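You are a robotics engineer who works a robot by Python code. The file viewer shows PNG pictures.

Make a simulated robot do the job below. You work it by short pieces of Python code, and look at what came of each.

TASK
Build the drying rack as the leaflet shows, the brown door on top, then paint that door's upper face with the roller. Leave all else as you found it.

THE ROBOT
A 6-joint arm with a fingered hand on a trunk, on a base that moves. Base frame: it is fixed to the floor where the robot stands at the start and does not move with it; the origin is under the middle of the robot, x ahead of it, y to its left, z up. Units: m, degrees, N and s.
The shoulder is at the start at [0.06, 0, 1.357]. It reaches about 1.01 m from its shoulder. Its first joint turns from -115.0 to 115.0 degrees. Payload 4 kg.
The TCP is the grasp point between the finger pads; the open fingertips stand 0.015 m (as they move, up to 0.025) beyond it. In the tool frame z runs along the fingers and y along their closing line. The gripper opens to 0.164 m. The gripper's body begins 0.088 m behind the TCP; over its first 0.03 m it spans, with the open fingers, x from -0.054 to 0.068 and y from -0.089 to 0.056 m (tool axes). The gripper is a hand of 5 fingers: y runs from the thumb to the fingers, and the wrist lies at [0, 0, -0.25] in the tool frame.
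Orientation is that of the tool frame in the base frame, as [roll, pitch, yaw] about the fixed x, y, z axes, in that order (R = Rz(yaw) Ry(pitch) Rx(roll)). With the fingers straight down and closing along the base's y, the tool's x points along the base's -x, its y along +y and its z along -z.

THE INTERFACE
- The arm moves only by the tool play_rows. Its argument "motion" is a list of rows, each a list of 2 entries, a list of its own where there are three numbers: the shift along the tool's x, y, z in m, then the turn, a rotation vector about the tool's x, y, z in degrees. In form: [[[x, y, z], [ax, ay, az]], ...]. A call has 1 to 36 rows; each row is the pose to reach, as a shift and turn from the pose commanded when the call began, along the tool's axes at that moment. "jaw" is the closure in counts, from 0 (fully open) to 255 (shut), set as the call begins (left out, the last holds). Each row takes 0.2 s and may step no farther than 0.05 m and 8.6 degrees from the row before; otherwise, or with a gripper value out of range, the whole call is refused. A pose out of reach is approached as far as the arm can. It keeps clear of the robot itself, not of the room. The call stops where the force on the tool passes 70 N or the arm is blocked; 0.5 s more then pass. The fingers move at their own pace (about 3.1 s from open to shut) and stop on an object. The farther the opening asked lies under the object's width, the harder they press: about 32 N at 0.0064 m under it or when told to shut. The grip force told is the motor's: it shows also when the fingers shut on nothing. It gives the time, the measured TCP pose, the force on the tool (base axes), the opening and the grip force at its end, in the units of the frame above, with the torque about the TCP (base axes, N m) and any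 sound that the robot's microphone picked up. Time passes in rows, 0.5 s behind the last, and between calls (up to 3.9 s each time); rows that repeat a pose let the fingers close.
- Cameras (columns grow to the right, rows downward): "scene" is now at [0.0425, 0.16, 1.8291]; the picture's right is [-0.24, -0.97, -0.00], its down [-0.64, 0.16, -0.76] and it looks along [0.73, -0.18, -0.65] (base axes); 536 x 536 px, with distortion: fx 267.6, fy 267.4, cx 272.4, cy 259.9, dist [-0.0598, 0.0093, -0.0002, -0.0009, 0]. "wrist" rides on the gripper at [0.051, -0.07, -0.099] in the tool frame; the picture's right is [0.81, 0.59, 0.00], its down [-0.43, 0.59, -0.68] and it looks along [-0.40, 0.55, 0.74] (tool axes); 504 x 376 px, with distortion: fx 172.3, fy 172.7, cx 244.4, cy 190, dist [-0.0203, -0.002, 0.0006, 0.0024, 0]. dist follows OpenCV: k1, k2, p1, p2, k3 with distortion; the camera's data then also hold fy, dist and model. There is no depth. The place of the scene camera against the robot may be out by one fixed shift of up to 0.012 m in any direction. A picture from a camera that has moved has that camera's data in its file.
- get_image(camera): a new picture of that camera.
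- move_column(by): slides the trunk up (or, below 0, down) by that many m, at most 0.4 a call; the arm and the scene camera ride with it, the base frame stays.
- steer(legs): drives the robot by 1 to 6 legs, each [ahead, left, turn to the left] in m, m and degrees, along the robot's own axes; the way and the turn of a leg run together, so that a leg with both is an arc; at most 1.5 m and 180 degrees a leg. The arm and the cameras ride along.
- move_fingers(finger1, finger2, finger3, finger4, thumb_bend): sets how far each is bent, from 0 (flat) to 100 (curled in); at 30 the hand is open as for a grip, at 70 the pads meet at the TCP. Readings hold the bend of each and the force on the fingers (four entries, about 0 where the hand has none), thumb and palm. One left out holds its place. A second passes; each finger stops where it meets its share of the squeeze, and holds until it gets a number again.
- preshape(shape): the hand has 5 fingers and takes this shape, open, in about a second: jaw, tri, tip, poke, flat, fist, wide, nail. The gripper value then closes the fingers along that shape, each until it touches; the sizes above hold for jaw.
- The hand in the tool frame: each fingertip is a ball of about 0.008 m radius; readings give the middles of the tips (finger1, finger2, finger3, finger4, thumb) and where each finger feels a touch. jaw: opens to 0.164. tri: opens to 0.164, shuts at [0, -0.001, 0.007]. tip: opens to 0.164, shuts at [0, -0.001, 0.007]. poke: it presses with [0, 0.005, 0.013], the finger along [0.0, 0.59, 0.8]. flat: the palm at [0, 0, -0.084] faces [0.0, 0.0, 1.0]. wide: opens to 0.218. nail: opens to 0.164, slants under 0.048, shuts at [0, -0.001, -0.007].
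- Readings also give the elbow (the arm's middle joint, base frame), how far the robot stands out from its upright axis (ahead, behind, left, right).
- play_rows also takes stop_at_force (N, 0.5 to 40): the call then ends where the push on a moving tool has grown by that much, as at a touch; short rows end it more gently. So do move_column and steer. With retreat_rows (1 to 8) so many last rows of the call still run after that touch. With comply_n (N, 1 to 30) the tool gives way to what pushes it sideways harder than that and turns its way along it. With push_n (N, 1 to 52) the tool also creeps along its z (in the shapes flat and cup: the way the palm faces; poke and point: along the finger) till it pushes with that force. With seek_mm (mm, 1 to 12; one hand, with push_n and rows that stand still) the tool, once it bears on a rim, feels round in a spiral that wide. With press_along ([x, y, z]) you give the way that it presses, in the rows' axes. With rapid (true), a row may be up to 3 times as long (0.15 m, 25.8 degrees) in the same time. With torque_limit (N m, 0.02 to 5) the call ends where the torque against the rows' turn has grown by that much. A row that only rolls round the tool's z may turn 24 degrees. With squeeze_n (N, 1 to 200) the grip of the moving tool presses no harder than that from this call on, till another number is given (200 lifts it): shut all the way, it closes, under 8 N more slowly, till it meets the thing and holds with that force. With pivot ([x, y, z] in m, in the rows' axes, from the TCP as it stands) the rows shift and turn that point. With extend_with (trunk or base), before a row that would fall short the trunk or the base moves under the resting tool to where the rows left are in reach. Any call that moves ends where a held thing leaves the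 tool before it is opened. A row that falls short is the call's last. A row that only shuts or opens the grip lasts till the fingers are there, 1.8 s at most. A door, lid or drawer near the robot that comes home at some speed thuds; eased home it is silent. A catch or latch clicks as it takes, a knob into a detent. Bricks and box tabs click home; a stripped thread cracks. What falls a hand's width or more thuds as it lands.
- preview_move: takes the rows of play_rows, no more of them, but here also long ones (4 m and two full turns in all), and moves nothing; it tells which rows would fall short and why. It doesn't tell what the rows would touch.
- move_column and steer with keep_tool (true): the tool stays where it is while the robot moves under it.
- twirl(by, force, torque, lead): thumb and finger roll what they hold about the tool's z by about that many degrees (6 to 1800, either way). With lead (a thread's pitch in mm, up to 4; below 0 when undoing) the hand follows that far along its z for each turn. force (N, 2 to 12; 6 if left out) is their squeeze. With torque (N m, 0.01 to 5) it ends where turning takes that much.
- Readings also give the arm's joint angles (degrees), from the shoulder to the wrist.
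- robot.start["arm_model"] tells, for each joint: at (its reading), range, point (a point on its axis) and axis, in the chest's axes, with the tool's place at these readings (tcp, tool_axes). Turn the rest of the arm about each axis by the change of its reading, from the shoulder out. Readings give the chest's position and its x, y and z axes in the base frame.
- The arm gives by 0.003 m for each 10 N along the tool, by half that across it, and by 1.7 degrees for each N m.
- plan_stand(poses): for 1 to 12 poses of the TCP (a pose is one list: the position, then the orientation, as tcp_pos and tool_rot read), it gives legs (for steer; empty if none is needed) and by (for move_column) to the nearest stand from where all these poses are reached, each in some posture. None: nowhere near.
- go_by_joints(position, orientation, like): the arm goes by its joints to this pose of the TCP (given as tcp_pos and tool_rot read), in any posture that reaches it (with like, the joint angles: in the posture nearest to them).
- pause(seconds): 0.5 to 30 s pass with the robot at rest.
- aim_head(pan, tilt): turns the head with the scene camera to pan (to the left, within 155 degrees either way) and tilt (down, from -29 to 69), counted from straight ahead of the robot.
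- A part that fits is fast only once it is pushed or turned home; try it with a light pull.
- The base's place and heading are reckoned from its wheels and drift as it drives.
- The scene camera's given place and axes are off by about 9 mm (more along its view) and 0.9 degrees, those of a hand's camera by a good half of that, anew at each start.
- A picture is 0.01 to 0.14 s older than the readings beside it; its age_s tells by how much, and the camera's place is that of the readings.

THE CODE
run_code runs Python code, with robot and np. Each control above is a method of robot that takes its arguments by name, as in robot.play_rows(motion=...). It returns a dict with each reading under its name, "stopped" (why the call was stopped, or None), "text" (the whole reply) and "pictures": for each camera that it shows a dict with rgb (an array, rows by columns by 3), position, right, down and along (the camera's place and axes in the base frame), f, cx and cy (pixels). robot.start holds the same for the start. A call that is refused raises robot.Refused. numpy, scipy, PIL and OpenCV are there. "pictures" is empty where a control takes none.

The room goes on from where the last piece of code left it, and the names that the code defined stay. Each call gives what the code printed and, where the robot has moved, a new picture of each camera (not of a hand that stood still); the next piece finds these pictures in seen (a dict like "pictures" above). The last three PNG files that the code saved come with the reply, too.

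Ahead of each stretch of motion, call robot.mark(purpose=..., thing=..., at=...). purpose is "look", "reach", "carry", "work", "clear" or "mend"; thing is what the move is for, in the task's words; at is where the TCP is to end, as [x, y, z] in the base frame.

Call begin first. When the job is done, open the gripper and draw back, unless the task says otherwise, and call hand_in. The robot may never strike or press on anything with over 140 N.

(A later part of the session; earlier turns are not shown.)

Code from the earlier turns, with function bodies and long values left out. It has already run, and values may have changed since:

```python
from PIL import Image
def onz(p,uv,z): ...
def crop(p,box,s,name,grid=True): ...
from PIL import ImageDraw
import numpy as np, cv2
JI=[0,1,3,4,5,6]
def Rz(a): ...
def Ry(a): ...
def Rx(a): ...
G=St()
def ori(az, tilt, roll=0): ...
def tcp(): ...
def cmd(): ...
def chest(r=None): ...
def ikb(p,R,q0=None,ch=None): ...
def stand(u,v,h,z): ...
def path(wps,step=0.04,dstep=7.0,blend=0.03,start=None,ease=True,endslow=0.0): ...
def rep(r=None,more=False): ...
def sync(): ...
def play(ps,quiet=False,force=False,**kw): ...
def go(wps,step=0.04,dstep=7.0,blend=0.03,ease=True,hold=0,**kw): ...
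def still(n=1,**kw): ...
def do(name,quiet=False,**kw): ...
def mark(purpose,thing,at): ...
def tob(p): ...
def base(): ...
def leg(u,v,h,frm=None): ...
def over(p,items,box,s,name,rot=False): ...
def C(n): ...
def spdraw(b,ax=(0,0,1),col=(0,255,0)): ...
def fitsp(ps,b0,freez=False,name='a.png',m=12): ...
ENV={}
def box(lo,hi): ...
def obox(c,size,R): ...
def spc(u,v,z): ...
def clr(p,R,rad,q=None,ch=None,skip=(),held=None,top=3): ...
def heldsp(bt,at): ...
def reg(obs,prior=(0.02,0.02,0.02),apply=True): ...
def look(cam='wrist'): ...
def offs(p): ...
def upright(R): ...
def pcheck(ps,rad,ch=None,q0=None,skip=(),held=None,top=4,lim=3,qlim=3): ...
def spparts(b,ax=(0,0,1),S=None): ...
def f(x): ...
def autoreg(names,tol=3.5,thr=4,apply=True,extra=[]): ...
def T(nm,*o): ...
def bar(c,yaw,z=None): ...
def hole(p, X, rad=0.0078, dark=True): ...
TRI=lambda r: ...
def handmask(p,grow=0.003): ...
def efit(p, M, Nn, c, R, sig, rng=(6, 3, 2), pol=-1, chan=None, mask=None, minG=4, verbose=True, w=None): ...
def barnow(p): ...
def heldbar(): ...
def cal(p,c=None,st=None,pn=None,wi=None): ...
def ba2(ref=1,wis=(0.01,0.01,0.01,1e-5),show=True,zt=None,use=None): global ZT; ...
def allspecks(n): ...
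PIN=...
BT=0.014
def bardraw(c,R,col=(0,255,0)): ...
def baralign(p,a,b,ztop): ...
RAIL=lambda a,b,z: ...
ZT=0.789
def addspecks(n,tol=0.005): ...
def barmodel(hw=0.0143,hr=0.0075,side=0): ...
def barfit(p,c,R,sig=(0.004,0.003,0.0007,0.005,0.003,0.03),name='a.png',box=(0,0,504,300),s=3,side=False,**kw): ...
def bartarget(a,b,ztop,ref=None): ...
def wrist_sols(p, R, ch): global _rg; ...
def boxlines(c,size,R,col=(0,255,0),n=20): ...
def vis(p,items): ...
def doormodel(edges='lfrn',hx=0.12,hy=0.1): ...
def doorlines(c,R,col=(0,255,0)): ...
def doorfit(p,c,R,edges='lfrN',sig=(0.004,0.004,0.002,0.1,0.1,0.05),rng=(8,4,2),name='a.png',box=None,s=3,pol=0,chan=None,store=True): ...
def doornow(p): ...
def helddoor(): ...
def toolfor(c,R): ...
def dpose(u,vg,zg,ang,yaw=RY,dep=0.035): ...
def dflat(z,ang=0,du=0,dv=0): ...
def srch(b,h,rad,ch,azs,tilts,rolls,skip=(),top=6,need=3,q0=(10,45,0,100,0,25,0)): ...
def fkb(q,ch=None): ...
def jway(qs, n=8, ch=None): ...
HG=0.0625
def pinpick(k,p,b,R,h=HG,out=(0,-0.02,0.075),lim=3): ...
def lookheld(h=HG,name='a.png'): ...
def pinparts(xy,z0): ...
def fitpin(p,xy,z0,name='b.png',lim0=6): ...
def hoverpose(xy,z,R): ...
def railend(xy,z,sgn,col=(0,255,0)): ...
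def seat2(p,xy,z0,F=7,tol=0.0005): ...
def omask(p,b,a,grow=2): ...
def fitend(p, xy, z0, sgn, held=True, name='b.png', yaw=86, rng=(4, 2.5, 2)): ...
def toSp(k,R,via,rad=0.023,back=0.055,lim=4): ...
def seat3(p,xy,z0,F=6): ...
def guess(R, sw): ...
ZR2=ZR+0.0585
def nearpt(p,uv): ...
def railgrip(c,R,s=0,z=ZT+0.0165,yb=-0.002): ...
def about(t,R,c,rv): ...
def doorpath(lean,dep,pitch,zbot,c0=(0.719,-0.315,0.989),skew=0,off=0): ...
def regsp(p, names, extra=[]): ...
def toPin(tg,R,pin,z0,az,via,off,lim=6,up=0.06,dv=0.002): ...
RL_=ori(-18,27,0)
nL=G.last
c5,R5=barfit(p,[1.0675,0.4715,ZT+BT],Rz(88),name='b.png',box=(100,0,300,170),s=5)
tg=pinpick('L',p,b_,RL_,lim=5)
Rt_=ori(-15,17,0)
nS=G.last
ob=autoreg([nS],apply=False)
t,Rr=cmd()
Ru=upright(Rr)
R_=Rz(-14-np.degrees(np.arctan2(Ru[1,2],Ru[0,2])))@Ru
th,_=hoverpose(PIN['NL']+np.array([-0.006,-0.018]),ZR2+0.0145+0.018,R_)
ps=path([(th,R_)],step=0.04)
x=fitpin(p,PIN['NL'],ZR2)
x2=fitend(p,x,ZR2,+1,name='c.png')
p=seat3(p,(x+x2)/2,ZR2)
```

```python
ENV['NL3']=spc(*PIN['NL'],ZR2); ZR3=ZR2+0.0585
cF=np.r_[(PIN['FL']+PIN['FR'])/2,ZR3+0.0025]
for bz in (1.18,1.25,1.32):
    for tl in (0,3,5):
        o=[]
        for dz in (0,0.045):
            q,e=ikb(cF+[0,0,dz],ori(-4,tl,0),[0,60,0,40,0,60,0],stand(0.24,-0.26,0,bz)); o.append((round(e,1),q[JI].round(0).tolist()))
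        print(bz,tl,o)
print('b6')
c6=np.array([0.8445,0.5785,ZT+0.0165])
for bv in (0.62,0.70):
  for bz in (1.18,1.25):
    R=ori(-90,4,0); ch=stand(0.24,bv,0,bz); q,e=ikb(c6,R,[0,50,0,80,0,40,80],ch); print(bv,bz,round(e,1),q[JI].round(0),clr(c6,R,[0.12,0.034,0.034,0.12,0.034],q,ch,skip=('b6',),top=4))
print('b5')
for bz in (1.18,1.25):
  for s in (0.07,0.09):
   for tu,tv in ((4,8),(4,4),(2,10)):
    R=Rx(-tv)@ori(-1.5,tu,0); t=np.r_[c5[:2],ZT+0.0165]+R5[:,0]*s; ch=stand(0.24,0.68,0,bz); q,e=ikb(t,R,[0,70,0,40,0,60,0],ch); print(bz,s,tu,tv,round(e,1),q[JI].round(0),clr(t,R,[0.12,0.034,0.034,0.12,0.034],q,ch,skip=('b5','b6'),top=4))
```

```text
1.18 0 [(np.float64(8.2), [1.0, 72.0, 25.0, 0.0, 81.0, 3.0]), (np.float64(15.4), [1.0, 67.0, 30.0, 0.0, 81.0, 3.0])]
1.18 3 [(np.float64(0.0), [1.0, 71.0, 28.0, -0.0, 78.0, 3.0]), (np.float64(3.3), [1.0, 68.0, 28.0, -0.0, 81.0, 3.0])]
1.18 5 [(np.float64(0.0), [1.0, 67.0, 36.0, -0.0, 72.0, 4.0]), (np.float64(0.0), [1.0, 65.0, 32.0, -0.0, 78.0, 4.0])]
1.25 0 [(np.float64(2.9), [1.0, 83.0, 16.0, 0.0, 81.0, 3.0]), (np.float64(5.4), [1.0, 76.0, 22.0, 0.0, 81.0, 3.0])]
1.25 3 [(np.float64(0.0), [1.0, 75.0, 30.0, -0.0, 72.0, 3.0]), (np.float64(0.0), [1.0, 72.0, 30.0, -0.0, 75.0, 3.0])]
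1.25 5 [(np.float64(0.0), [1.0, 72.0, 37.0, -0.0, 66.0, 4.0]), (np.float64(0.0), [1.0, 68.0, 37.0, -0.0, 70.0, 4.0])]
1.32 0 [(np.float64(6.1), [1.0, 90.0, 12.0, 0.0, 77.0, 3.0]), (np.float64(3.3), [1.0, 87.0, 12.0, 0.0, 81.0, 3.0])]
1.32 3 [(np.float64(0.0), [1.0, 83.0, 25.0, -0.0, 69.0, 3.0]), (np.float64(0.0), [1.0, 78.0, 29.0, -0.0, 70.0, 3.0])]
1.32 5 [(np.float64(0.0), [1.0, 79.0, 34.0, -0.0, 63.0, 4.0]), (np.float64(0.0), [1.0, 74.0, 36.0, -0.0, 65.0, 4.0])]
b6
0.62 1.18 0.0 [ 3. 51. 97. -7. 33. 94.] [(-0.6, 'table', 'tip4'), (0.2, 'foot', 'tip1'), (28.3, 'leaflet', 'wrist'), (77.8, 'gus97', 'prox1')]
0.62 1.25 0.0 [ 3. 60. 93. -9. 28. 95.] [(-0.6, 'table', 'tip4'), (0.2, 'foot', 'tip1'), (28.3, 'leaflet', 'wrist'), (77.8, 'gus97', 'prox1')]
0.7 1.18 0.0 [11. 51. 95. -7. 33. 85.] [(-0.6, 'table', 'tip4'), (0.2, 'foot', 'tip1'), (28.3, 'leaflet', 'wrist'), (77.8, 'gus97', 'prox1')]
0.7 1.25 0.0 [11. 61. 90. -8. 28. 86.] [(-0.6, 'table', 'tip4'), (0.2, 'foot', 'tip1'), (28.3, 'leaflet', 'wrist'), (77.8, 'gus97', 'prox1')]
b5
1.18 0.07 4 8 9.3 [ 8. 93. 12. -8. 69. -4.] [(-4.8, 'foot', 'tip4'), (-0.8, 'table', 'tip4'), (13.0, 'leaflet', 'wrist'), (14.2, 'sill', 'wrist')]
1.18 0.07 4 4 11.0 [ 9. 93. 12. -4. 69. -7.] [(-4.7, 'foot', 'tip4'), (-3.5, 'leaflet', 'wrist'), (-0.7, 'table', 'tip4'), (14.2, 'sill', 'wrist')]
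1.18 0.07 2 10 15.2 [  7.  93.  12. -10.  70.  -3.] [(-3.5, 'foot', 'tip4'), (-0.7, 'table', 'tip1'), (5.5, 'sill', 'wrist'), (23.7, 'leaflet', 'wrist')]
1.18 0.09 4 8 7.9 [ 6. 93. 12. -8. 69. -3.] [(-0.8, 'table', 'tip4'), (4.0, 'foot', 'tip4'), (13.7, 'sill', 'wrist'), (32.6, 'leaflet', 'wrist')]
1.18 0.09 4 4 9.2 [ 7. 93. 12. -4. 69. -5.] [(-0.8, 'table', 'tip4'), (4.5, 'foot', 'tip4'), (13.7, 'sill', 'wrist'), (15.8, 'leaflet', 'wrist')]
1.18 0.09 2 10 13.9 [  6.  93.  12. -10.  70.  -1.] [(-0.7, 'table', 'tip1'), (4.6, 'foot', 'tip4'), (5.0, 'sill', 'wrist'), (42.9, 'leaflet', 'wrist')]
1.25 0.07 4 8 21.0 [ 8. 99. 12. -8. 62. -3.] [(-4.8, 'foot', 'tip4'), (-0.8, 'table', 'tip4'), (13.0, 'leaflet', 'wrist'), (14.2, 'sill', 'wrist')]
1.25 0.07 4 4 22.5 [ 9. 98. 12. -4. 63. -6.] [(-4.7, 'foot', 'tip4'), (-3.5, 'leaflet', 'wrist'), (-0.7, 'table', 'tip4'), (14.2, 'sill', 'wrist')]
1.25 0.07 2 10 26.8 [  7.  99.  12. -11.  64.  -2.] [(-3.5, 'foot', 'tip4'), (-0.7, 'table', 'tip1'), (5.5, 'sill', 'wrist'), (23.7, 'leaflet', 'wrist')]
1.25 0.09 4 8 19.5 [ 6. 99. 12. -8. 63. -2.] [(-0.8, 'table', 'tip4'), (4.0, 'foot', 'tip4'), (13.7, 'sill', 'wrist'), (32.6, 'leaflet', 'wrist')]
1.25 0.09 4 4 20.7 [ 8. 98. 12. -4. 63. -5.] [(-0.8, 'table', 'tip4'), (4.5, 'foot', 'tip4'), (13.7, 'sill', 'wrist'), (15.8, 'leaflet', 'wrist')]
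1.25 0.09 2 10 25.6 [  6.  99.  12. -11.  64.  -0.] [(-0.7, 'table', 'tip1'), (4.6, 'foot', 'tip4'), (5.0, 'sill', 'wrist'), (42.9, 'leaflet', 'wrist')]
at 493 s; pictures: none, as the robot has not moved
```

```python
t,Rr=cmd(); R6=ori(-89.3,4,0)
ps=path([(t+[0,0,0.022]-Rr[:,2]*0.012,Rr),(np.array([0.845,-0.03,1.09]),R6)],step=0.04,blend=0.02,dstep=8)
pcheck(ps[2:],0.023)
mark('clear','spacer',ps[-1][0]); still(2,jaw=205,quiet=True); play(ps,quiet=True)
mark('reach','rail',[0.8445,0.5785,ZT+0.017])
do('preshape',shape='tri',quiet=True)
do('move_column',by=0.07,quiet=True); sync()
do('steer',legs=[leg(0.238,0.67,0)],quiet=True); sync(); print(base(),chest()[0],tcp()); G.stand=14
p=look(); pS=look('scene'); nS=G.last
c6,R6r=barfit(p,[0.8445,0.5785,ZT+BT],Rz(0.7),sig=(0.008,0.008,0.0007,0.005,0.003,0.03),rng=(5,3,2),box=(50,0,400,250),s=3)
```

```text
n 11 maxerr 0.0 qmin [ 4. 23.  0. 94. -8. 39. 13.] qmax [12. 29.  0. 96. -3. 62. 88.] end [ 4. 23.  0. 94. -4. 62. 88.] dq 10
  clear [(29.4, 'NL3', 'tip2', 0), (81.8, 'doorL2', 'tip3', 0), (82.0, 'NL2', 'tip4', 0), (92.8, 'railN2', 'tip4', 0)]
[0.2369 0.6681 0.0954] [0.2401 0.669  1.2489] [0.8445 0.6125 1.1605]
efit n 204 rms 0.31 shift [-0.2 -1.1 -0. ] turn [ 0.02  0.01 -0.12]
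rail [0.8443 0.5774 0.803 ] yaw 0.58 slope -0.000 roll 0.000 in tool [-0.0011  0.0121  0.3585]
at 504 s; pictures: scene, wrist, a.png
```

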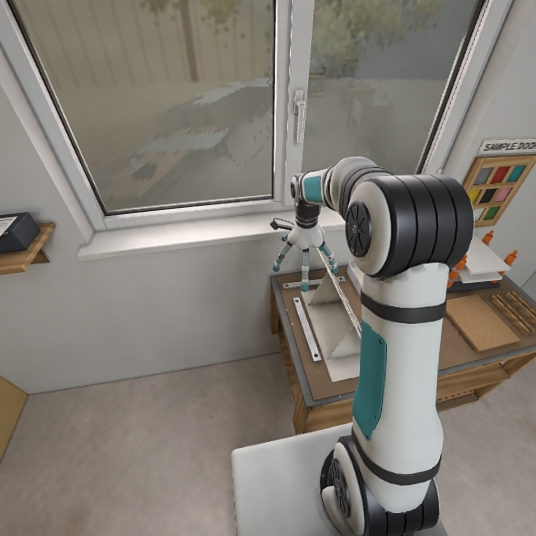

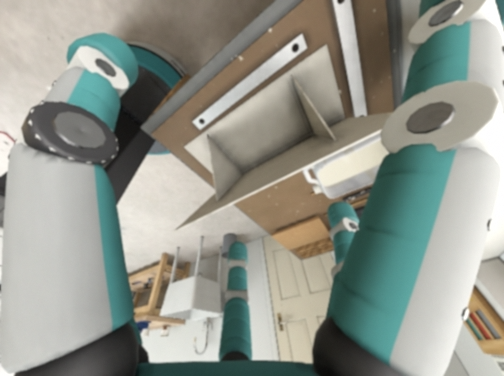

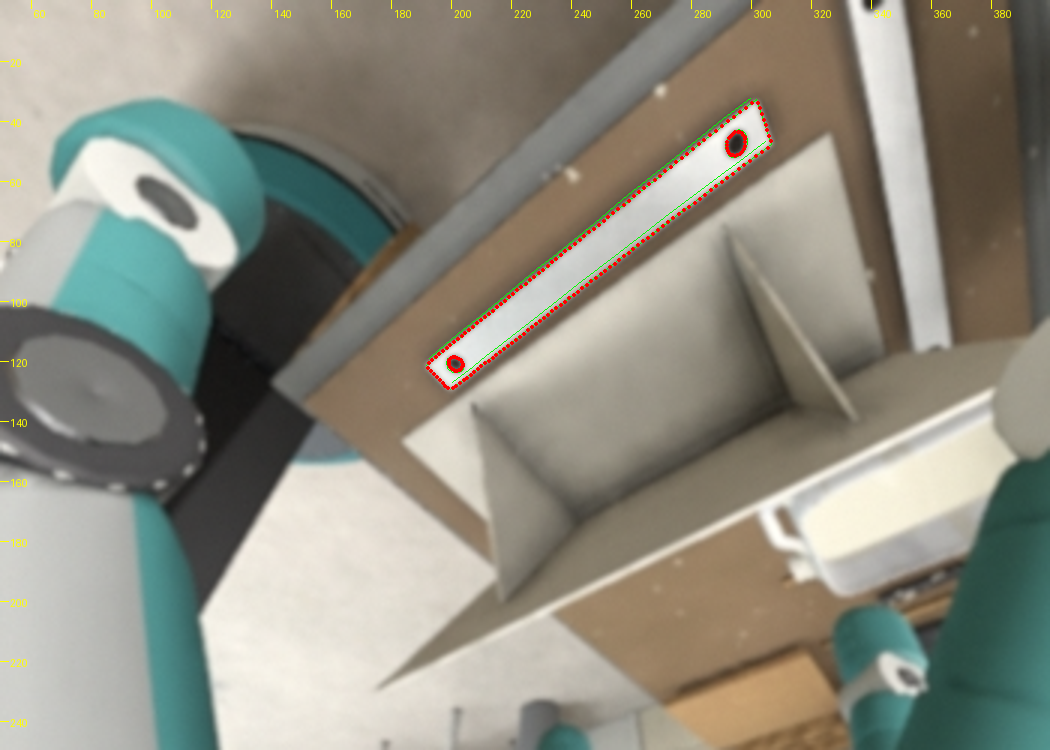

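```python
print(onz(p,[176,229],1.056),onz(p,[300,163.5],1.056))
R6=ori(-90+0.6,4,0); TRI=[0.12,0.034,0.034,0.12,0.034]
g6=railgrip(c6,R6,0,z=ZT+0.0172); print(g6, R6.round(2))
ps=path([(np.array([0.8445,0.603,0.97]),R6),(g6+[0,0.003,0.045],R6)],step=0.032,blend=0.03)
pcheck(ps[:5],[0.12,0.085,0.085,0.12,0.085],lim=8); pcheck(ps[4:],[0.12,0.055,0.055,0.12,0.055],lim=8)
play(ps,jaw=186); p=look()
c6,R6r=barfit(p,c6,R6r,box=(0,0,504,300),s=2)
```

```text
[[0.6258 0.5115 1.056 ]] [[0.8868 0.518  1.056 ]]
[0.8444 0.5754 0.8063] [[ 1.    0.01  0.  ]
 [ 0.01 -1.   -0.07]
 [-0.    0.07 -1.  ]]
n 5 maxerr 0.0 qmin [ 4. 23.  0. 96. -5. 48. 87.] qmax [  5.  32.   0. 100.  -4.  61.  88.] end [  5.  32.   0. 100.  -5.  48.  88.] dq 4
  clear [(13.6, 'leaflet', 'tip2', 4), (83.9, 'gus97', 'tip1', 4), (116.5, 'gus68', 'tip2', 4), (154.4, 'sill', 'tip0', 3)]
n 8 maxerr 0.0 qmin [ 5. 32.  0. 95. -7. 31. 88.] qmax [  8.  54.   0. 100.  -5.  48.  89.] end [ 8. 54.  0. 95. -7. 31. 88.] dq 4
  clear [(26.0, 'leaflet', 'prox2', 1), (42.0, 'b6', 'tip1', 7), (43.7, 'table', 'tip4', 7), (47.2, 'foot', 'tip1', 7)]
t 507.9 tcp [0.8453 0.5785 0.8514] d [1.  0.1 0.1] F [-0.6  0.7  0.6] T [-0.   -0.01 -0.02] w 0.0447 gf 0.1 ff [0.1, 0.1, 0.0, 0.1, 0.0, 0.1] stop None
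    joints allow a turn about the tool's z of: [80.0, -260.0]
    stops so far: 1
efit n 122 rms 0.26 shift [ 1.1  0.  -1.1] turn [ 0.08  0.07 -0.  ]
rail [0.8454 0.5774 0.8018] yaw 0.57 slope -0.001 roll 0.002 in tool [ 0.0012 -0.0013  0.0498]
at 508 s; pictures: scene, wrist, a.png
```

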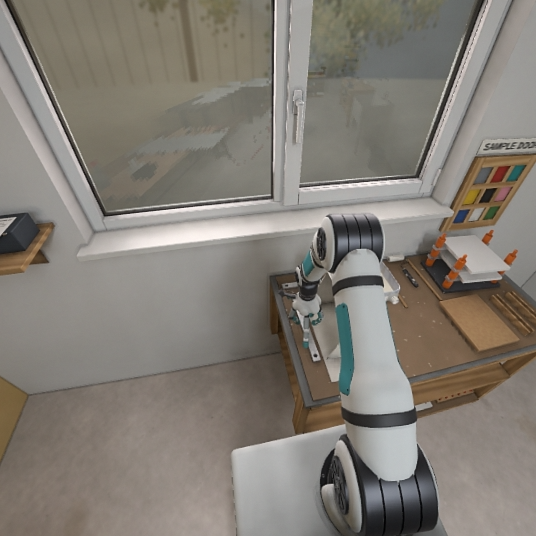

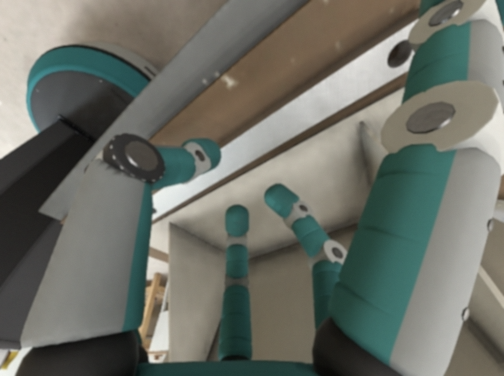

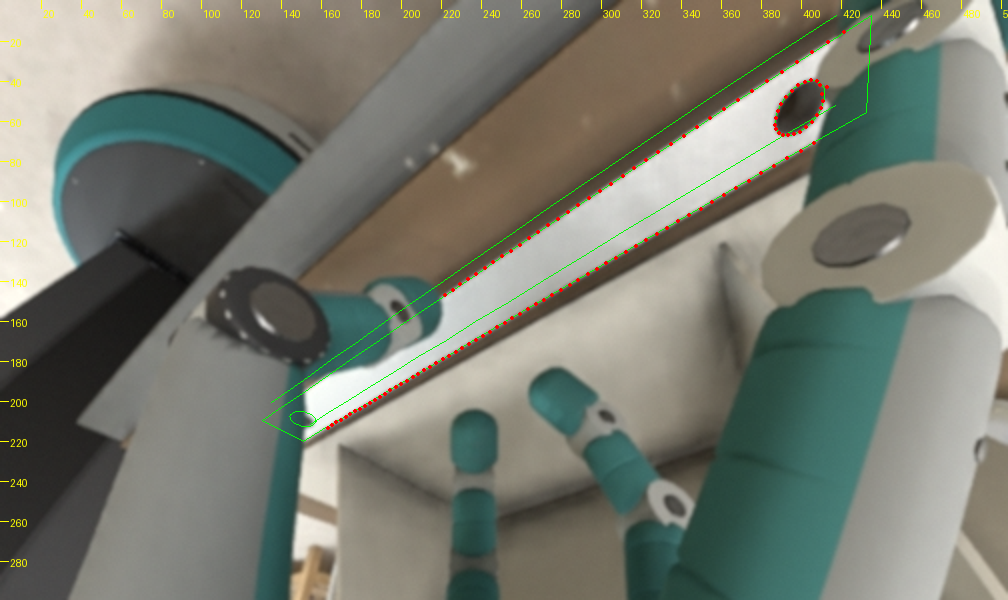

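```python
o=offs(p); g6=railgrip(c6,R6,0,z=0.8055); print(o.round(4),clr(g6,R6,TRI,skip=('b6',),top=4))
F0=np.array(still(2,quiet=True)['force']) if False else None
play(path([(g6+o,R6)],step=0.016),quiet=True); rep()
still(4,jaw=255,squeeze_n=25)
print(np.array(G.r['fingertips']).round(4))
p=look(); c6,R6r=barfit(p,c6,R6r,sig=(0.003,0.003,0.001,0.05,0.01,0.02),box=(0,0,504,300),s=2,side=True)
```

```text
[ 0.0002 -0.0011 -0.0003] [(-0.5, 'table', 'tip4'), (0.3, 'foot', 'tip1'), (25.2, 'leaflet', 'wrist'), (75.7, 'gus97', 'prox1')]
t 509.5 tcp [0.8458 0.5757 0.8069] d [0.2 1.3 1.5] F [-0.9  1.   5.1] T [0.16 0.04 0.05] w 0.0453 gf 0.0 ff [0.1, 0.1, 0.0, 0.0, 5.2, 0.1] stop None
    touch: [-, -, -, -, [-0.0003, -0.0315, 0.0149]]
    joints allow a turn about the tool's z of: [80.0, -260.0]
    stops so far: 1
t 511.4 tcp [0.8454 0.574  0.805 ] d [-0.3 -0.4 -0.4] F [-0.1  0.1 -0.4] T [ 0.04 -0.01 -0.01] w 0.03 gf 24.5 ff [0.1, 13.0, 11.4, 0.0, 24.8, 0.0] stop None
    mean force: [-0.22, 1.14, 2.74]
    touch: [-, [0.0074, 0.013, 0.005], [-0.0092, 0.0127, 0.0044], -, [-0.0011, -0.0155, 0.0058]]
    joints allow a turn about the tool's z of: [80.0, -260.0]
    stops so far: 1
[[ 0.0979 -0.0319  0.0002]
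 [ 0.008   0.0174  0.0053]
 [-0.0092  0.0168  0.0035]
 [-0.0973 -0.0317  0.0002]
 [ 0.0002 -0.0199  0.0053]]
efit n 70 rms 0.30 shift [ 1.6 -4.3 -0.4] turn [-3.98 -0.01 -0.39]
rail [0.8471 0.5731 0.8013] yaw 0.19 slope -0.001 roll -0.068 in tool [ 0.0016 -0.0007  0.0034]
at 511 s; pictures: scene, wrist, a.png
```

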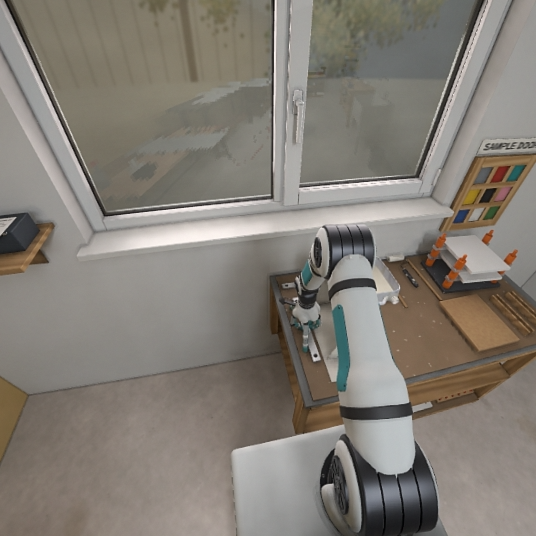

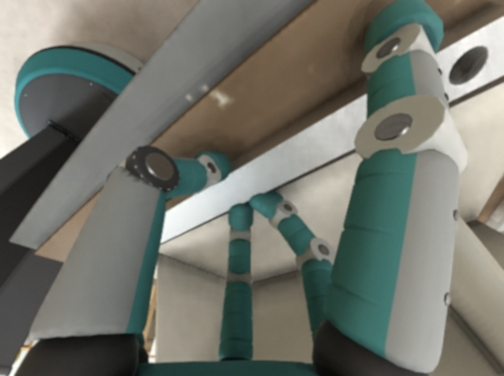

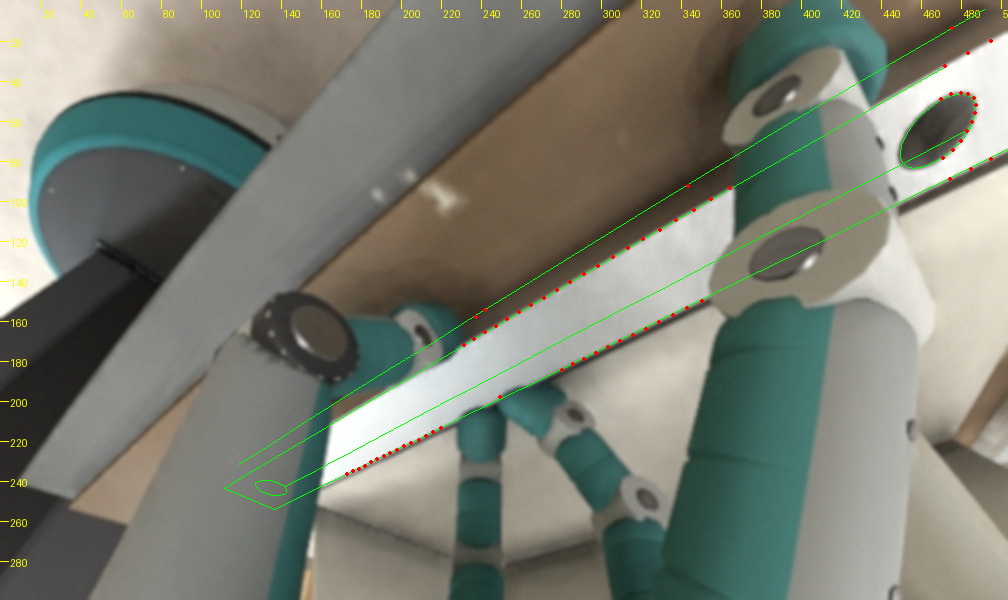

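```python
ENV.pop('b6'); ENV['leaflet']=obox([0.824,0.438,0.921],[0.424,0.008,0.308],ENV['leaflet'][3])
t,Rr=cmd(); mark('carry','rail',cF)
ps=path([(t+[0,0.002,0.03],Rr)],step=0.012); play(ps)
p=look(); cc,RR=barnow(p); cc,RR=barfit(p,cc,RR,sig=(0.003,0.003,0.001,0.05,0.02,0.02),box=(0,0,504,300),s=2,side=True,pol=0)
print(G.barR.round(3))
```

```text
t 512.9 tcp [0.8445 0.5755 0.8348] d [-1.2 -0.9 -0.6] F [-0.6 -0.4 -0.9] T [ 0.01  0.04 -0.01] w 0.0291 gf 24.9 ff [0.1, 14.1, 13.3, 0.1, 27.5, 0.1] stop None
    touch: [-, [0.0094, 0.0115, 0.0044], [-0.0091, 0.0121, 0.0054], -, [0.0001, -0.0161, 0.0058]]
    joints allow a turn about the tool's z of: [80.0, -260.0]
    stops so far: 1
efit n 98 rms 0.30 shift [-0.4  0.8 -0.1] turn [ 0.12 -0.65  0.4 ]
rail [0.8457 0.5763 0.8307] yaw 0.63 slope 0.011 roll -0.068 in tool [ 0.0012 -0.0015  0.0036]
[[ 1.    -0.002 -0.014]
 [-0.001 -1.     0.007]
 [-0.014 -0.007 -1.   ]]
at 513 s; pictures: scene, wrist, a.png
```

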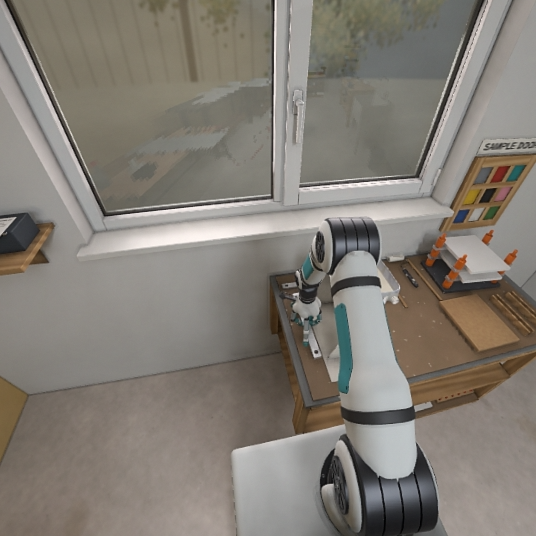

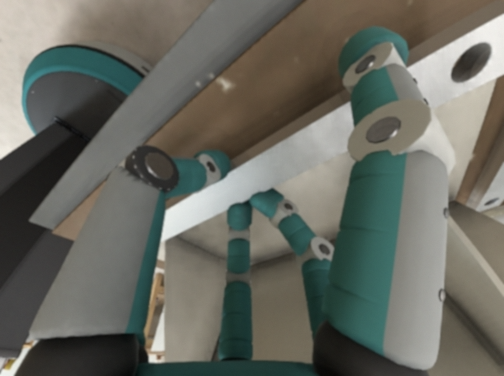

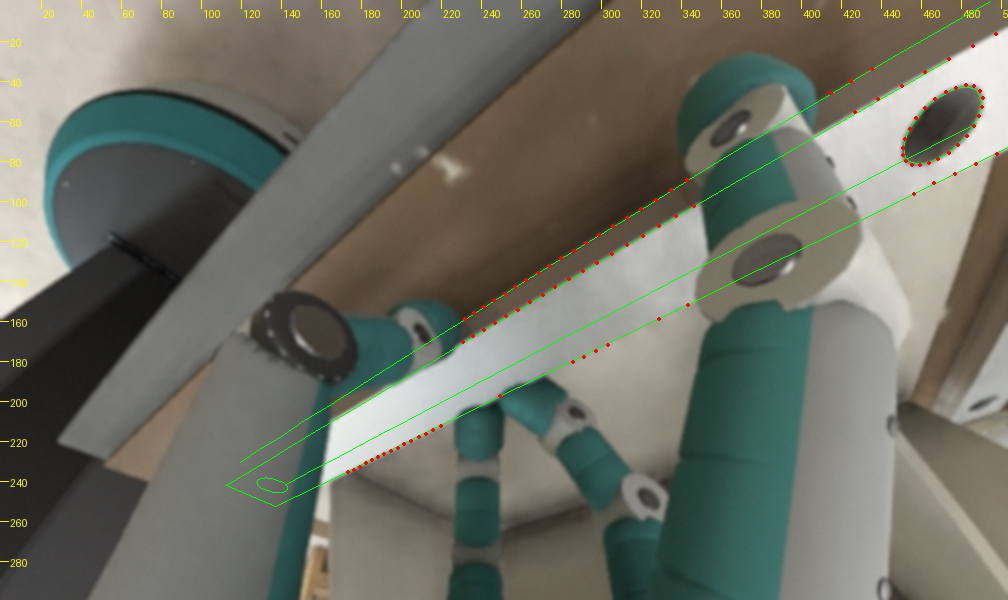

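```python
print(np.array(G.r['fingertips']).round(3)[[0,3]])
for bu in (0.243,0.25):
  for bz in (1.22,1.25,1.28):
    o=[]
    for tl,dz in ((0,0),(1,0),(1,0.03),(2,0.045)):
        q,e=ikb(cF+[0,0,dz],ori(-4,tl,0),[0,60,0,40,0,60,0],stand(bu,-0.265,0,bz)); o.append((round(float(e),1),q[[3,5]].round(0).tolist()))
    print(bu,bz,o)
t,Rr=cmd(); Rc_=ori(-4,3,0)
ps=path([(np.array([0.845,0.605,0.93]),Rr),(np.array([0.85,0.615,1.10]),Rr),(np.array([0.87,0.64,1.14]),ori(-60,3.5,0)),(np.array([0.90,0.67,1.14]),Rc_)],step=0.04,blend=0.03,dstep=7.5)
pcheck(ps,[0.1,0.022,0.022,0.1,0.022],held=heldbar(),lim=10)
```

```text
[[ 0.09  -0.029  0.006]
 [-0.09  -0.028  0.006]]
0.243 1.22 [(2.1, [21.0, 81.0]), (0.0, [24.0, 79.0]), (1.1, [24.0, 81.0]), (0.0, [27.0, 80.0])]
0.243 1.25 [(0.7, [17.0, 81.0]), (0.0, [24.0, 77.0]), (0.0, [24.0, 79.0]), (0.0, [28.0, 77.0])]
0.243 1.28 [(1.1, [12.0, 81.0]), (0.0, [22.0, 75.0]), (0.0, [24.0, 77.0]), (0.0, [29.0, 74.0])]
0.25 1.22 [(0.0, [27.0, 78.0]), (0.0, [31.0, 75.0]), (0.0, [30.0, 78.0]), (0.0, [33.0, 77.0])]
0.25 1.25 [(0.0, [27.0, 76.0]), (0.0, [31.0, 73.0]), (0.0, [31.0, 75.0]), (0.0, [35.0, 74.0])]
0.25 1.28 [(0.0, [26.0, 75.0]), (0.0, [30.0, 71.0]), (0.0, [31.0, 73.0]), (0.0, [35.0, 72.0])]
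n 21 maxerr 0.0 qmin [-0. 26.  0. 87. -8. 30.  5.] qmax [  7.  54.   0. 100.  -0.  60.  90.] end [-0. 30.  0. 87. -0. 60.  5.] dq 7
  clear [(30.5, 'leaflet', 'wrist', 0), (39.2, 'table', 'held', 0), (40.7, 'foot', 'held', 0), (61.8, 'gus68', 'held', 0)]
at 513 s; pictures: none, as the robot has not moved
```

```python
play(ps,quiet=True); assert G.r['grip_force']>15 and G.r['grip_width']>0.02
do('steer',legs=[leg(0.247,-0.262,0)]); sync(); print(base(),chest()[0],tcp()); G.stand=15
pS=look('scene'); nS=G.last; ob=autoreg([nS],apply=False); p=look()
cc,RR=barnow(p); cc,RR=barfit(p,cc,RR,sig=(0.003,0.003,0.001,0.05,0.02,0.02),box=(0,0,504,300),s=2,side=True,pol=0)
```

```text
t 523.0 tcp [ 0.9108 -0.2309  1.1398] d [-1.1  1.3  0.1] F [-0.  -0.1 -1.7] T [-0.02 -0.03 -0.01] w 0.0288 gf 24.8 ff [0.0, 13.9, 13.8, 0.1, 27.6, 0.0] stop None
    bend: [27.0, 64.0, 64.0, 27.0, 63.0]
    fingertips: [[0.0895, -0.0287, 0.0058], [0.0122, 0.0158, 0.0064], [-0.0126, 0.016, 0.006], [-0.0899, -0.0285, 0.0058], [-0.0008, -0.0213, 0.0058]]
    touch: [-, [0.013, 0.0113, 0.0059], [-0.0127, 0.0128, 0.0053], -, [0.0002, -0.0172, 0.0058]]
    joint angles: [-0.6, 29.6, 0.0, 87.0, -0.4, 60.4, 4.8]
    robot x, y, heading: [0.2745, -0.1867, 7.6]
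    chest position: [0.2777, -0.1856, 1.2486]
    stops so far: 1
[ 0.2476 -0.2402  0.2954] [ 0.2509 -0.2396  1.2486] [ 0.9108 -0.2309  1.1398]
['t1', 't2', 't3', 't4', 't5', 't6', 't10', 'tb1']
stand [ 1.86 -2.47  0.25] res [[-0.0, -0.2], [0.1, 0.1], [0.0, -0.1], [0.0, -0.1], [-0.2, 0.1], [0.1, -0.2], [-0.2, 0.2], [0.2, 0.1]]
efit n 108 rms 0.26 shift [ 0.1  0.2 -1. ] turn [ 0.71 -0.45  0.62]
rail [ 0.9104 -0.2314  1.1352] yaw 87.17 slope 0.017 roll -0.032 in tool [ 0.0014 -0.0017  0.0046]
at 523 s; pictures: scene, wrist, a.png
```

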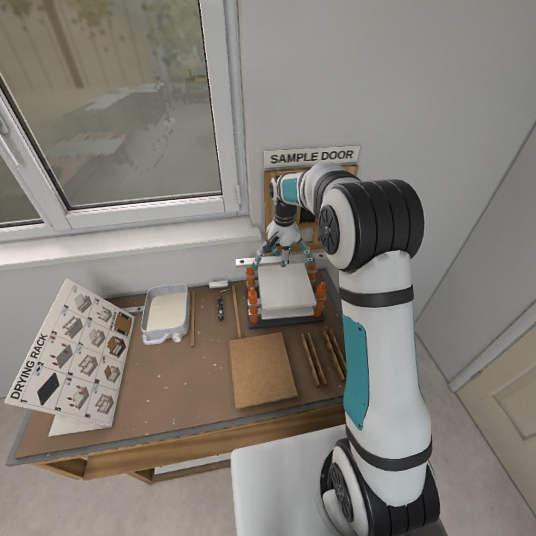

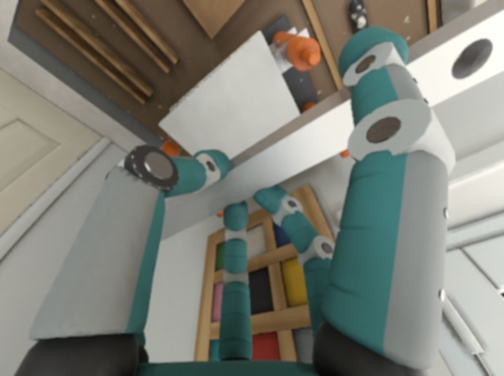

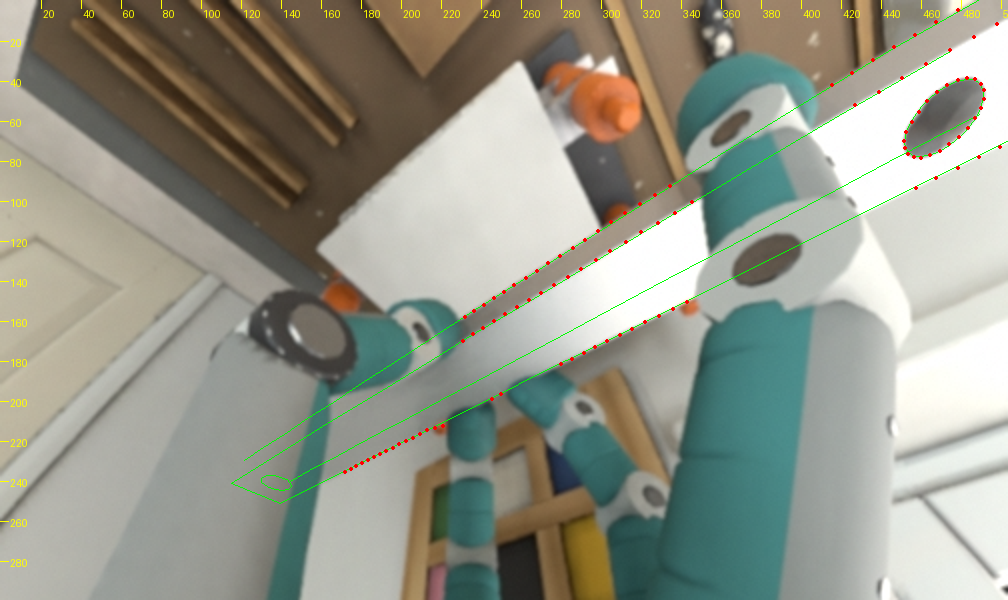

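```python
reg(ob)
print(G.barR.round(3))
th,Rh=bartarget('FL','FR',ZR3+0.0145+0.016); th,Rh=about(th,Rh,th,Rz(-4)@np.array([0,-1.0,0]))
print(th,np.degrees(np.arcsin(Rh[0,2])))
ps=path([(np.array([1.02,-0.26,1.06]),Rh),(th+[-0.002,0,0],Rh)],step=0.04,blend=0.03)
pcheck(ps,[0.094,0.022,0.022,0.094,0.022],held=heldbar(),lim=5,qlim=2)
play(ps); p=look(); pS=look('scene')
cc,RR=barnow(p); cc,RR=barfit(p,cc,RR,sig=(0.003,0.003,0.001,0.05,0.02,0.02),box=(0,0,504,300),s=2,side=True,pol=0)
bFL=fitsp([p],np.r_[PIN['FL'],ZR2],name='b.png',m=8)
crop(pS,(230,240,340,320),8,'c.png') if False else over(pS,[],(230,235,340,320),8,'c.png')
```

```text
stand [ 1.86 -2.47  0.25] res [[-0.0, -0.2], [0.1, 0.1], [0.0, -0.1], [0.0, -0.1], [-0.2, 0.1], [0.1, -0.2], [-0.2, 0.2], [0.2, 0.1]]
[[ 1.    -0.013 -0.021]
 [-0.012 -1.     0.019]
 [-0.022 -0.019 -1.   ]]
[ 1.064  -0.2692  1.0176] 2.0058638017543378
n 7 maxerr 0.0 qmin [-0. 32.  0. 38. -1. 61.  3.] qmax [ 2. 68.  0. 85. -0. 72.  5.] end [ 2. 68.  0. 38. -1. 72.  3.] dq 11
  clear [(3.2, 'FL3', 'held', 6), (3.2, 'FR3', 'held', 6), (35.6, 'sill', 'prox1', 6), (44.2, 'board', 'prox1', 6)]
Traceback (most recent call last):
  File "code214", line 6, in <module>
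    pcheck(ps,[0.094,0.022,0.022,0.094,0.022],held=heldbar(),lim=5,qlim=2)
    ~~~~~~^^^^^^^^^^^^^^^^^^^^^^^^^^^^^^^^^^^^^^^^^^^^^^^^^^^^^^^^^^^^^^^^
  File "code44", line 10, in pcheck
    assert o[0][0]>=lim and E.max()<2 and min(qmargin(q) for q in Q)>=qlim,'path not clear'
           ^^^^^^^^^^^^^^^^^^^^^^^^^^^^^^^^^^^^^^^^^^^^^^^^^^^^^^^^^^^^^^^
AssertionError: path not clear
at 523 s; pictures: none, as the robot has not moved
```

```python
th=th+[0,0,0.009]
ps=path([(np.array([1.02,-0.26,1.065]),Rh),(th+[-0.002,0,0],Rh)],step=0.04,blend=0.03)
pcheck(ps,[0.094,0.022,0.022,0.094,0.022],held=heldbar(),lim=5,qlim=2)
play(ps); p=look(); nW=G.last; pS=look('scene'); nS=G.last
cc,RR=barnow(p); cc,RR=barfit(p,cc,RR,sig=(0.003,0.003,0.001,0.05,0.02,0.02),box=(0,0,504,300),s=2,side=True,pol=0)
bFL=fitsp([p],np.r_[PIN['FL'],ZR2],name='b.png',m=8)
over(pS,[],(230,235,340,320),8,'c.png')
```

```text
n 7 maxerr 0.0 qmin [-0. 32.  0. 38. -1. 61.  3.] qmax [ 2. 68.  0. 85. -0. 73.  5.] end [ 2. 68.  0. 38. -1. 73.  3.] dq 11
  clear [(12.1, 'FR3', 'held', 6), (12.2, 'FL3', 'held', 6), (35.6, 'sill', 'prox1', 6), (44.2, 'board', 'prox1', 6)]
t 524.9 tcp [ 1.0644 -0.27    1.0283] d [ 2.4 -0.8  1.7] F [ 0.5  0.4 -1.2] T [0.01 0.03 0.02] w 0.029 gf 24.9 ff [0.1, 13.6, 13.9, 0.1, 27.4, 0.0] stop None
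    touch: [-, [0.0136, 0.0113, 0.0054], [-0.0137, 0.0119, 0.0052], -, [0.0004, -0.0169, 0.0059]]
    joints allow a turn about the tool's z of: [160.0, -170.0]
    stops so far: 1
efit n 81 rms 0.41 shift [-0.1 -0.3 -0.3] turn [0.52 0.22 0.16]
rail [ 1.0626 -0.2696  1.0237] yaw 86.69 slope -0.007 roll -0.013 in tool [ 0.0013 -0.0014  0.0048]
spacer [ 1.0718 -0.1379  0.924 ] rms 0.34 n 137
at 525 s; pictures: scene, wrist, a.png, b.png, c.png
```

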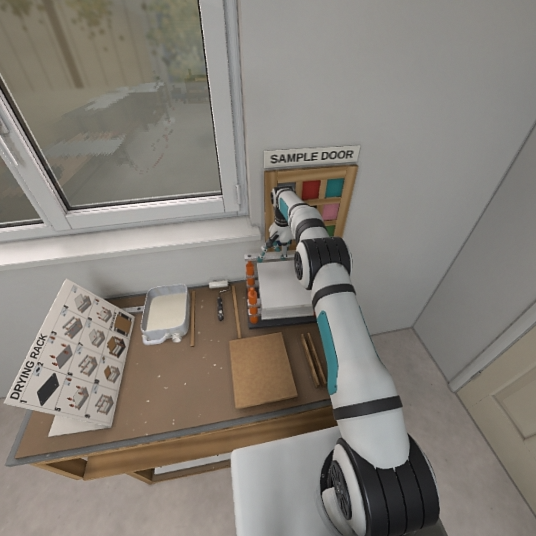

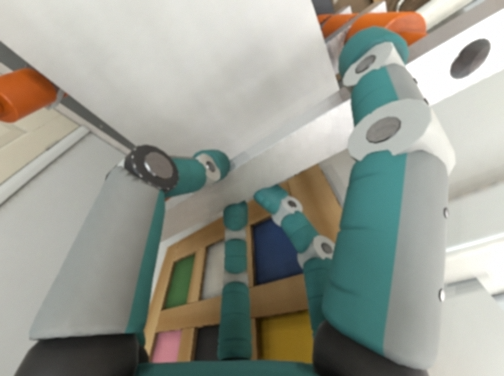

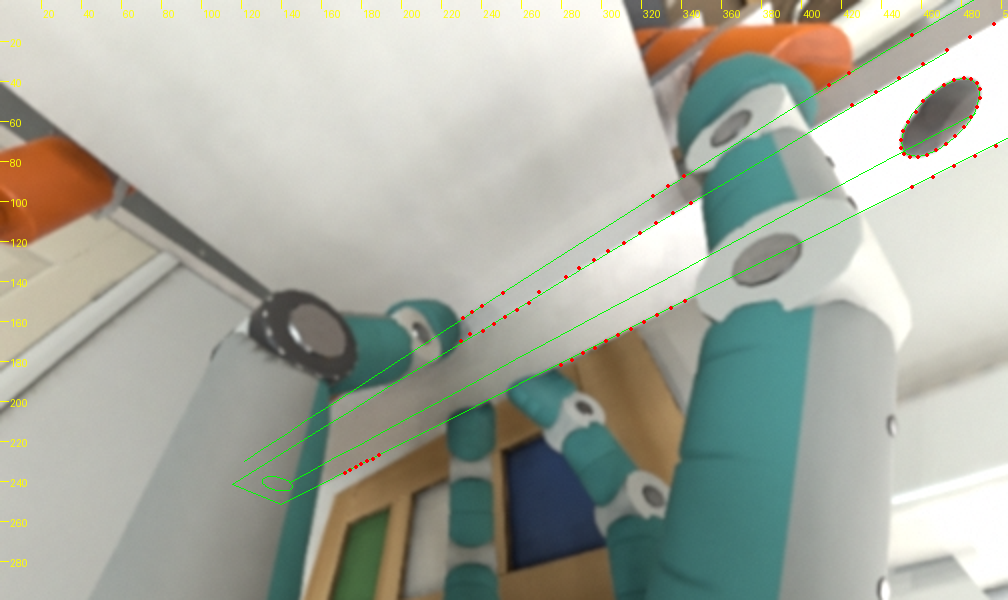

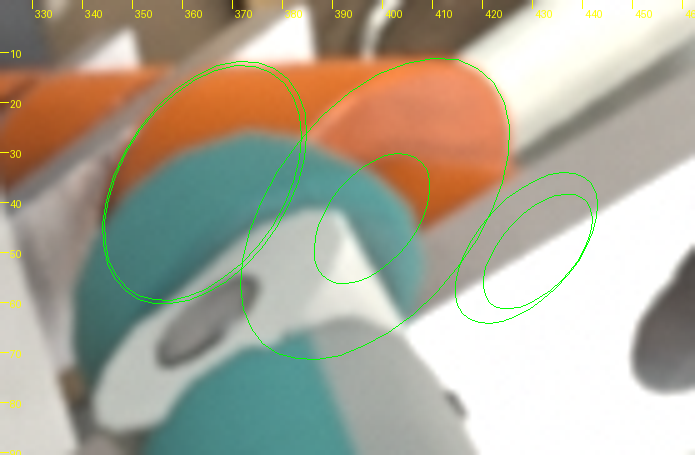

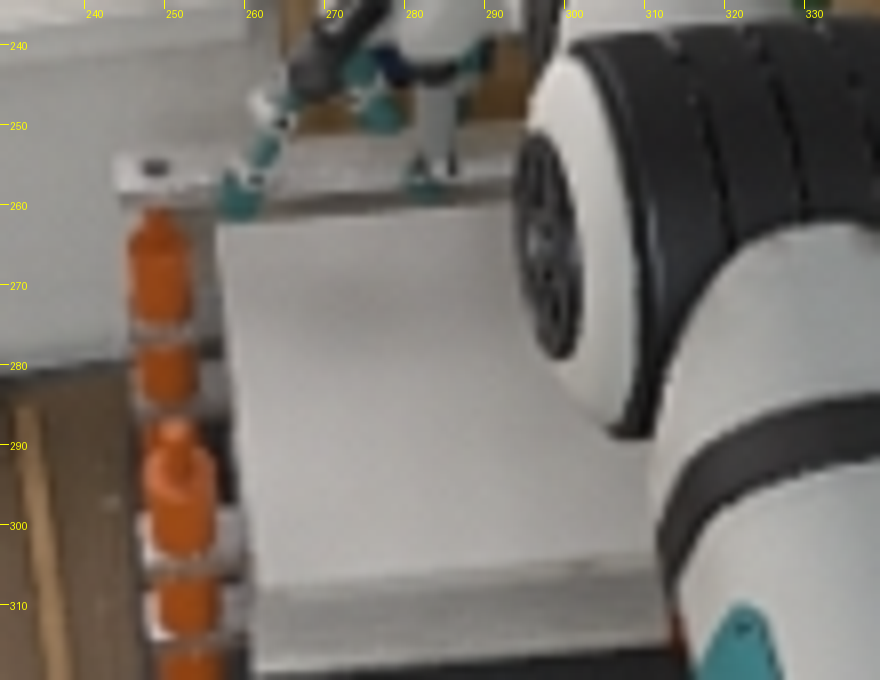

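```python
bNR=fitsp([p],np.r_[PIN['NR'],ZR2],name='b.png',m=10)
pv=C('W%d'%(int(nW[1:])-1)); print(pv['position'])
b1=fitsp([pv],np.r_[PIN['NL'],ZR2],name='c.png',m=8)
pSv=C('S%d'%(int(nW[1:])-2))
for k in PIN: print(k,PIN[k],end=' '); fitsp([pSv],np.r_[PIN[k],ZR2],name=None,m=4)
print(cc+RR[:,0]*0.13,cc-RR[:,0]*0.13)
```

```text
spacer [ 0.9031 -0.3932  0.924 ] rms 0.31 n 161
[ 0.847  -0.1781  1.2243]
spacer [ 0.9236 -0.1313  0.924 ] rms 0.40 n 132
NL [ 0.9217 -0.1301] spacer [ 0.9288 -0.1319  0.924 ] rms 0.62 n 60
FL [ 1.0712 -0.138 ] spacer [ 1.0779 -0.1423  0.924 ] rms 0.53 n 19
FR [ 1.0537 -0.3975] spacer [ 1.0605 -0.402   0.924 ] rms 0.06 n 14
NR [ 0.9036 -0.3895] spacer [ 0.9094 -0.3918  0.924 ] rms 0.24 n 55
[ 1.0701 -0.1398  1.0228] [ 1.0551 -0.3994  1.0246]
at 525 s; pictures: b.png, c.png
```

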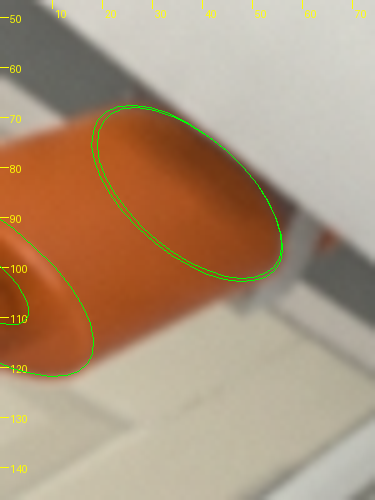

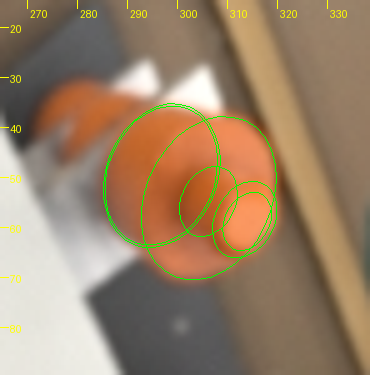

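```python
t,Rr=cmd(); lh=cc+RR[:,0]*0.13+offs(p)
t1,R1=about(t,Rr,lh,[0,0,-0.15]); t1=t1+[0.0005,0.0007,0]
dz=cc[2]-ZR3
mark('work','rail',t1-[0,0,dz])
go([(t1-[0,0,0.007],R1)],step=0.005,quiet=True)
r=go([(t1-[0,0,dz+0.004],R1)],step=0.003,ease=False,stop_at_force=4.0)
p=look(); cc,RR=barnow(p); cc,RR=barfit(p,cc,RR,sig=(0.003,0.003,0.003,0.05,0.05,0.02),box=(0,0,504,300),s=2,side=True,pol=0,rng=(8,4,2))
print('holes over seat',(cc+RR[:,0]*0.13)[2]-ZR3,(cc-RR[:,0]*0.13)[2]-ZR3)
```

```text
t 527.7 tcp [ 1.0639 -0.2694  1.0077] d [ 1.7 -1.  26.3] F [ 1.3  0.1 -0.7] T [-0.06 -0.03 -0.01] w 0.0297 gf 24.6 ff [0.0, 13.6, 14.5, 0.0, 27.8, 0.0] stop stopped in row 7: the force on the tool changed by as much as was asked; the commanded pose now lies on the row's line, as far along as the tool got
    touch: [-, [0.0129, 0.0123, 0.0059], [-0.0129, 0.0123, 0.0048], -, [-0.0006, -0.0156, 0.0058]]
    joints allow a turn about the tool's z of: [160.0, -170.0]
    stops so far: 1
    stopped in row 7: the force on the tool changed by as much as was asked; the commanded pose now lies on the row's line, as far along as the tool got
efit n 59 rms 1.09 shift [11.9  3.2  2.6] turn [-2.01  9.05 -5.8 ]
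rail [ 1.0601 -0.2574  1.0053] yaw 79.88 slope -0.166 roll -0.057 in tool [ 0.0131 -0.0047  0.0019]
holes over seat 0.0013142404247332706 0.04438372078692032
at 528 s; pictures: scene, wrist, a.png
```

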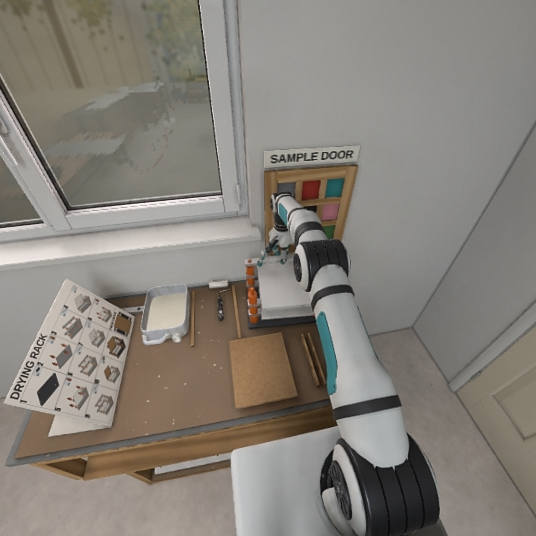

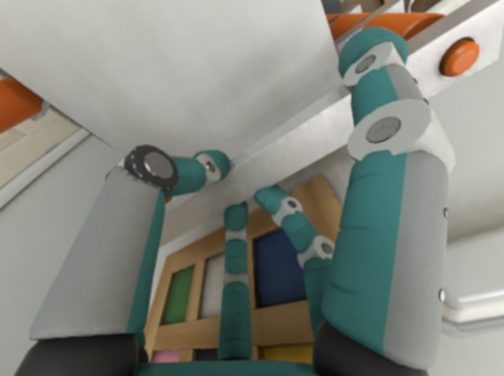

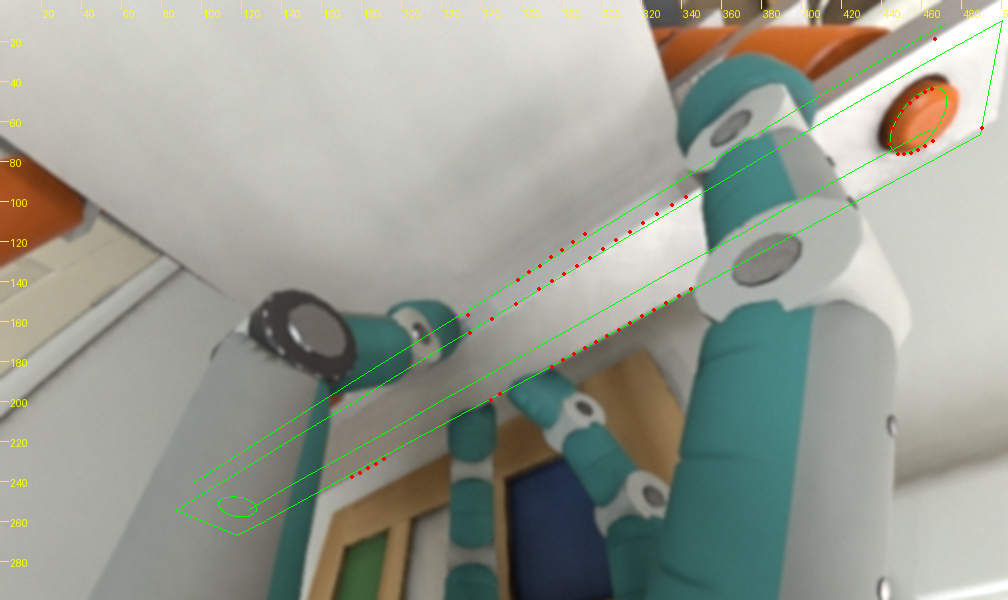

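```python
nW=G.last; pS=look('scene'); nS=G.last
def barpose(hl,zr,yaw,roll=0):
    sl=np.degrees(np.arcsin((zr-hl[2])/0.26)); R=Rz(yaw)@Ry(sl)@Rx(roll); return np.array(hl)-R[:,0]*0.13,R
c0,R0=barpose([1.0707,-0.139,ZR3+0.0125],ZR3+0.0285,86.5)
M,N=barmodel(side=int(np.sign((p['position']-c0)@R0[:,1])))
k=np.hypot(M[:,0]-0.13,M[:,1])>0.009
ch=p['rgb'][...,2].astype(np.float32)
cc,RR=efit(p,M[k],N[k],c0,R0,(0.002,0.002,0.001,0.03,0.004,0.02),rng=(4,2.5,1.5),pol=0,mask=handmask(p),minG=1.5)
print(cc+RR[:,0]*0.13,cc-RR[:,0]*0.13,np.degrees(np.arctan2(RR[1,0],RR[0,0])),RR[2])
bx=(120,0,504,270); im=over(p,vis(p,bardraw(cc,RR)+spdraw(np.r_[1.0537,-0.3984,ZR2],col=(255,255,0))),bx,3,None); d=ImageDraw.Draw(im)
for e in (efit.E-bx[:2]+.5)*3: d.ellipse([e[0]-1.5,e[1]-1.5,e[0]+1.5,e[1]+1.5],fill=(255,0,0))
im.save('a.png')
a=p['rgb'][170:260,130:260].astype(np.float32); a=np.clip((a-90)*2.5,0,255).astype(np.uint8); Image.fromarray(a).resize((1040,720),Image.BICUBIC).save('b.png')
over(pS,vis(pS,bardraw(cc,RR)),(230,235,340,320),8,'c.png')
```

```text
efit n 82 rms 0.51 shift [-0.   0.  -0.3] turn [-0.74  0.3  -0.55]
[ 1.0719 -0.1392  0.994 ] [ 1.0536 -0.3979  1.0113] 85.94294916814219 [-0.0666 -0.0134  0.9977]
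at 528 s; pictures: a.png, b.png, c.png
```

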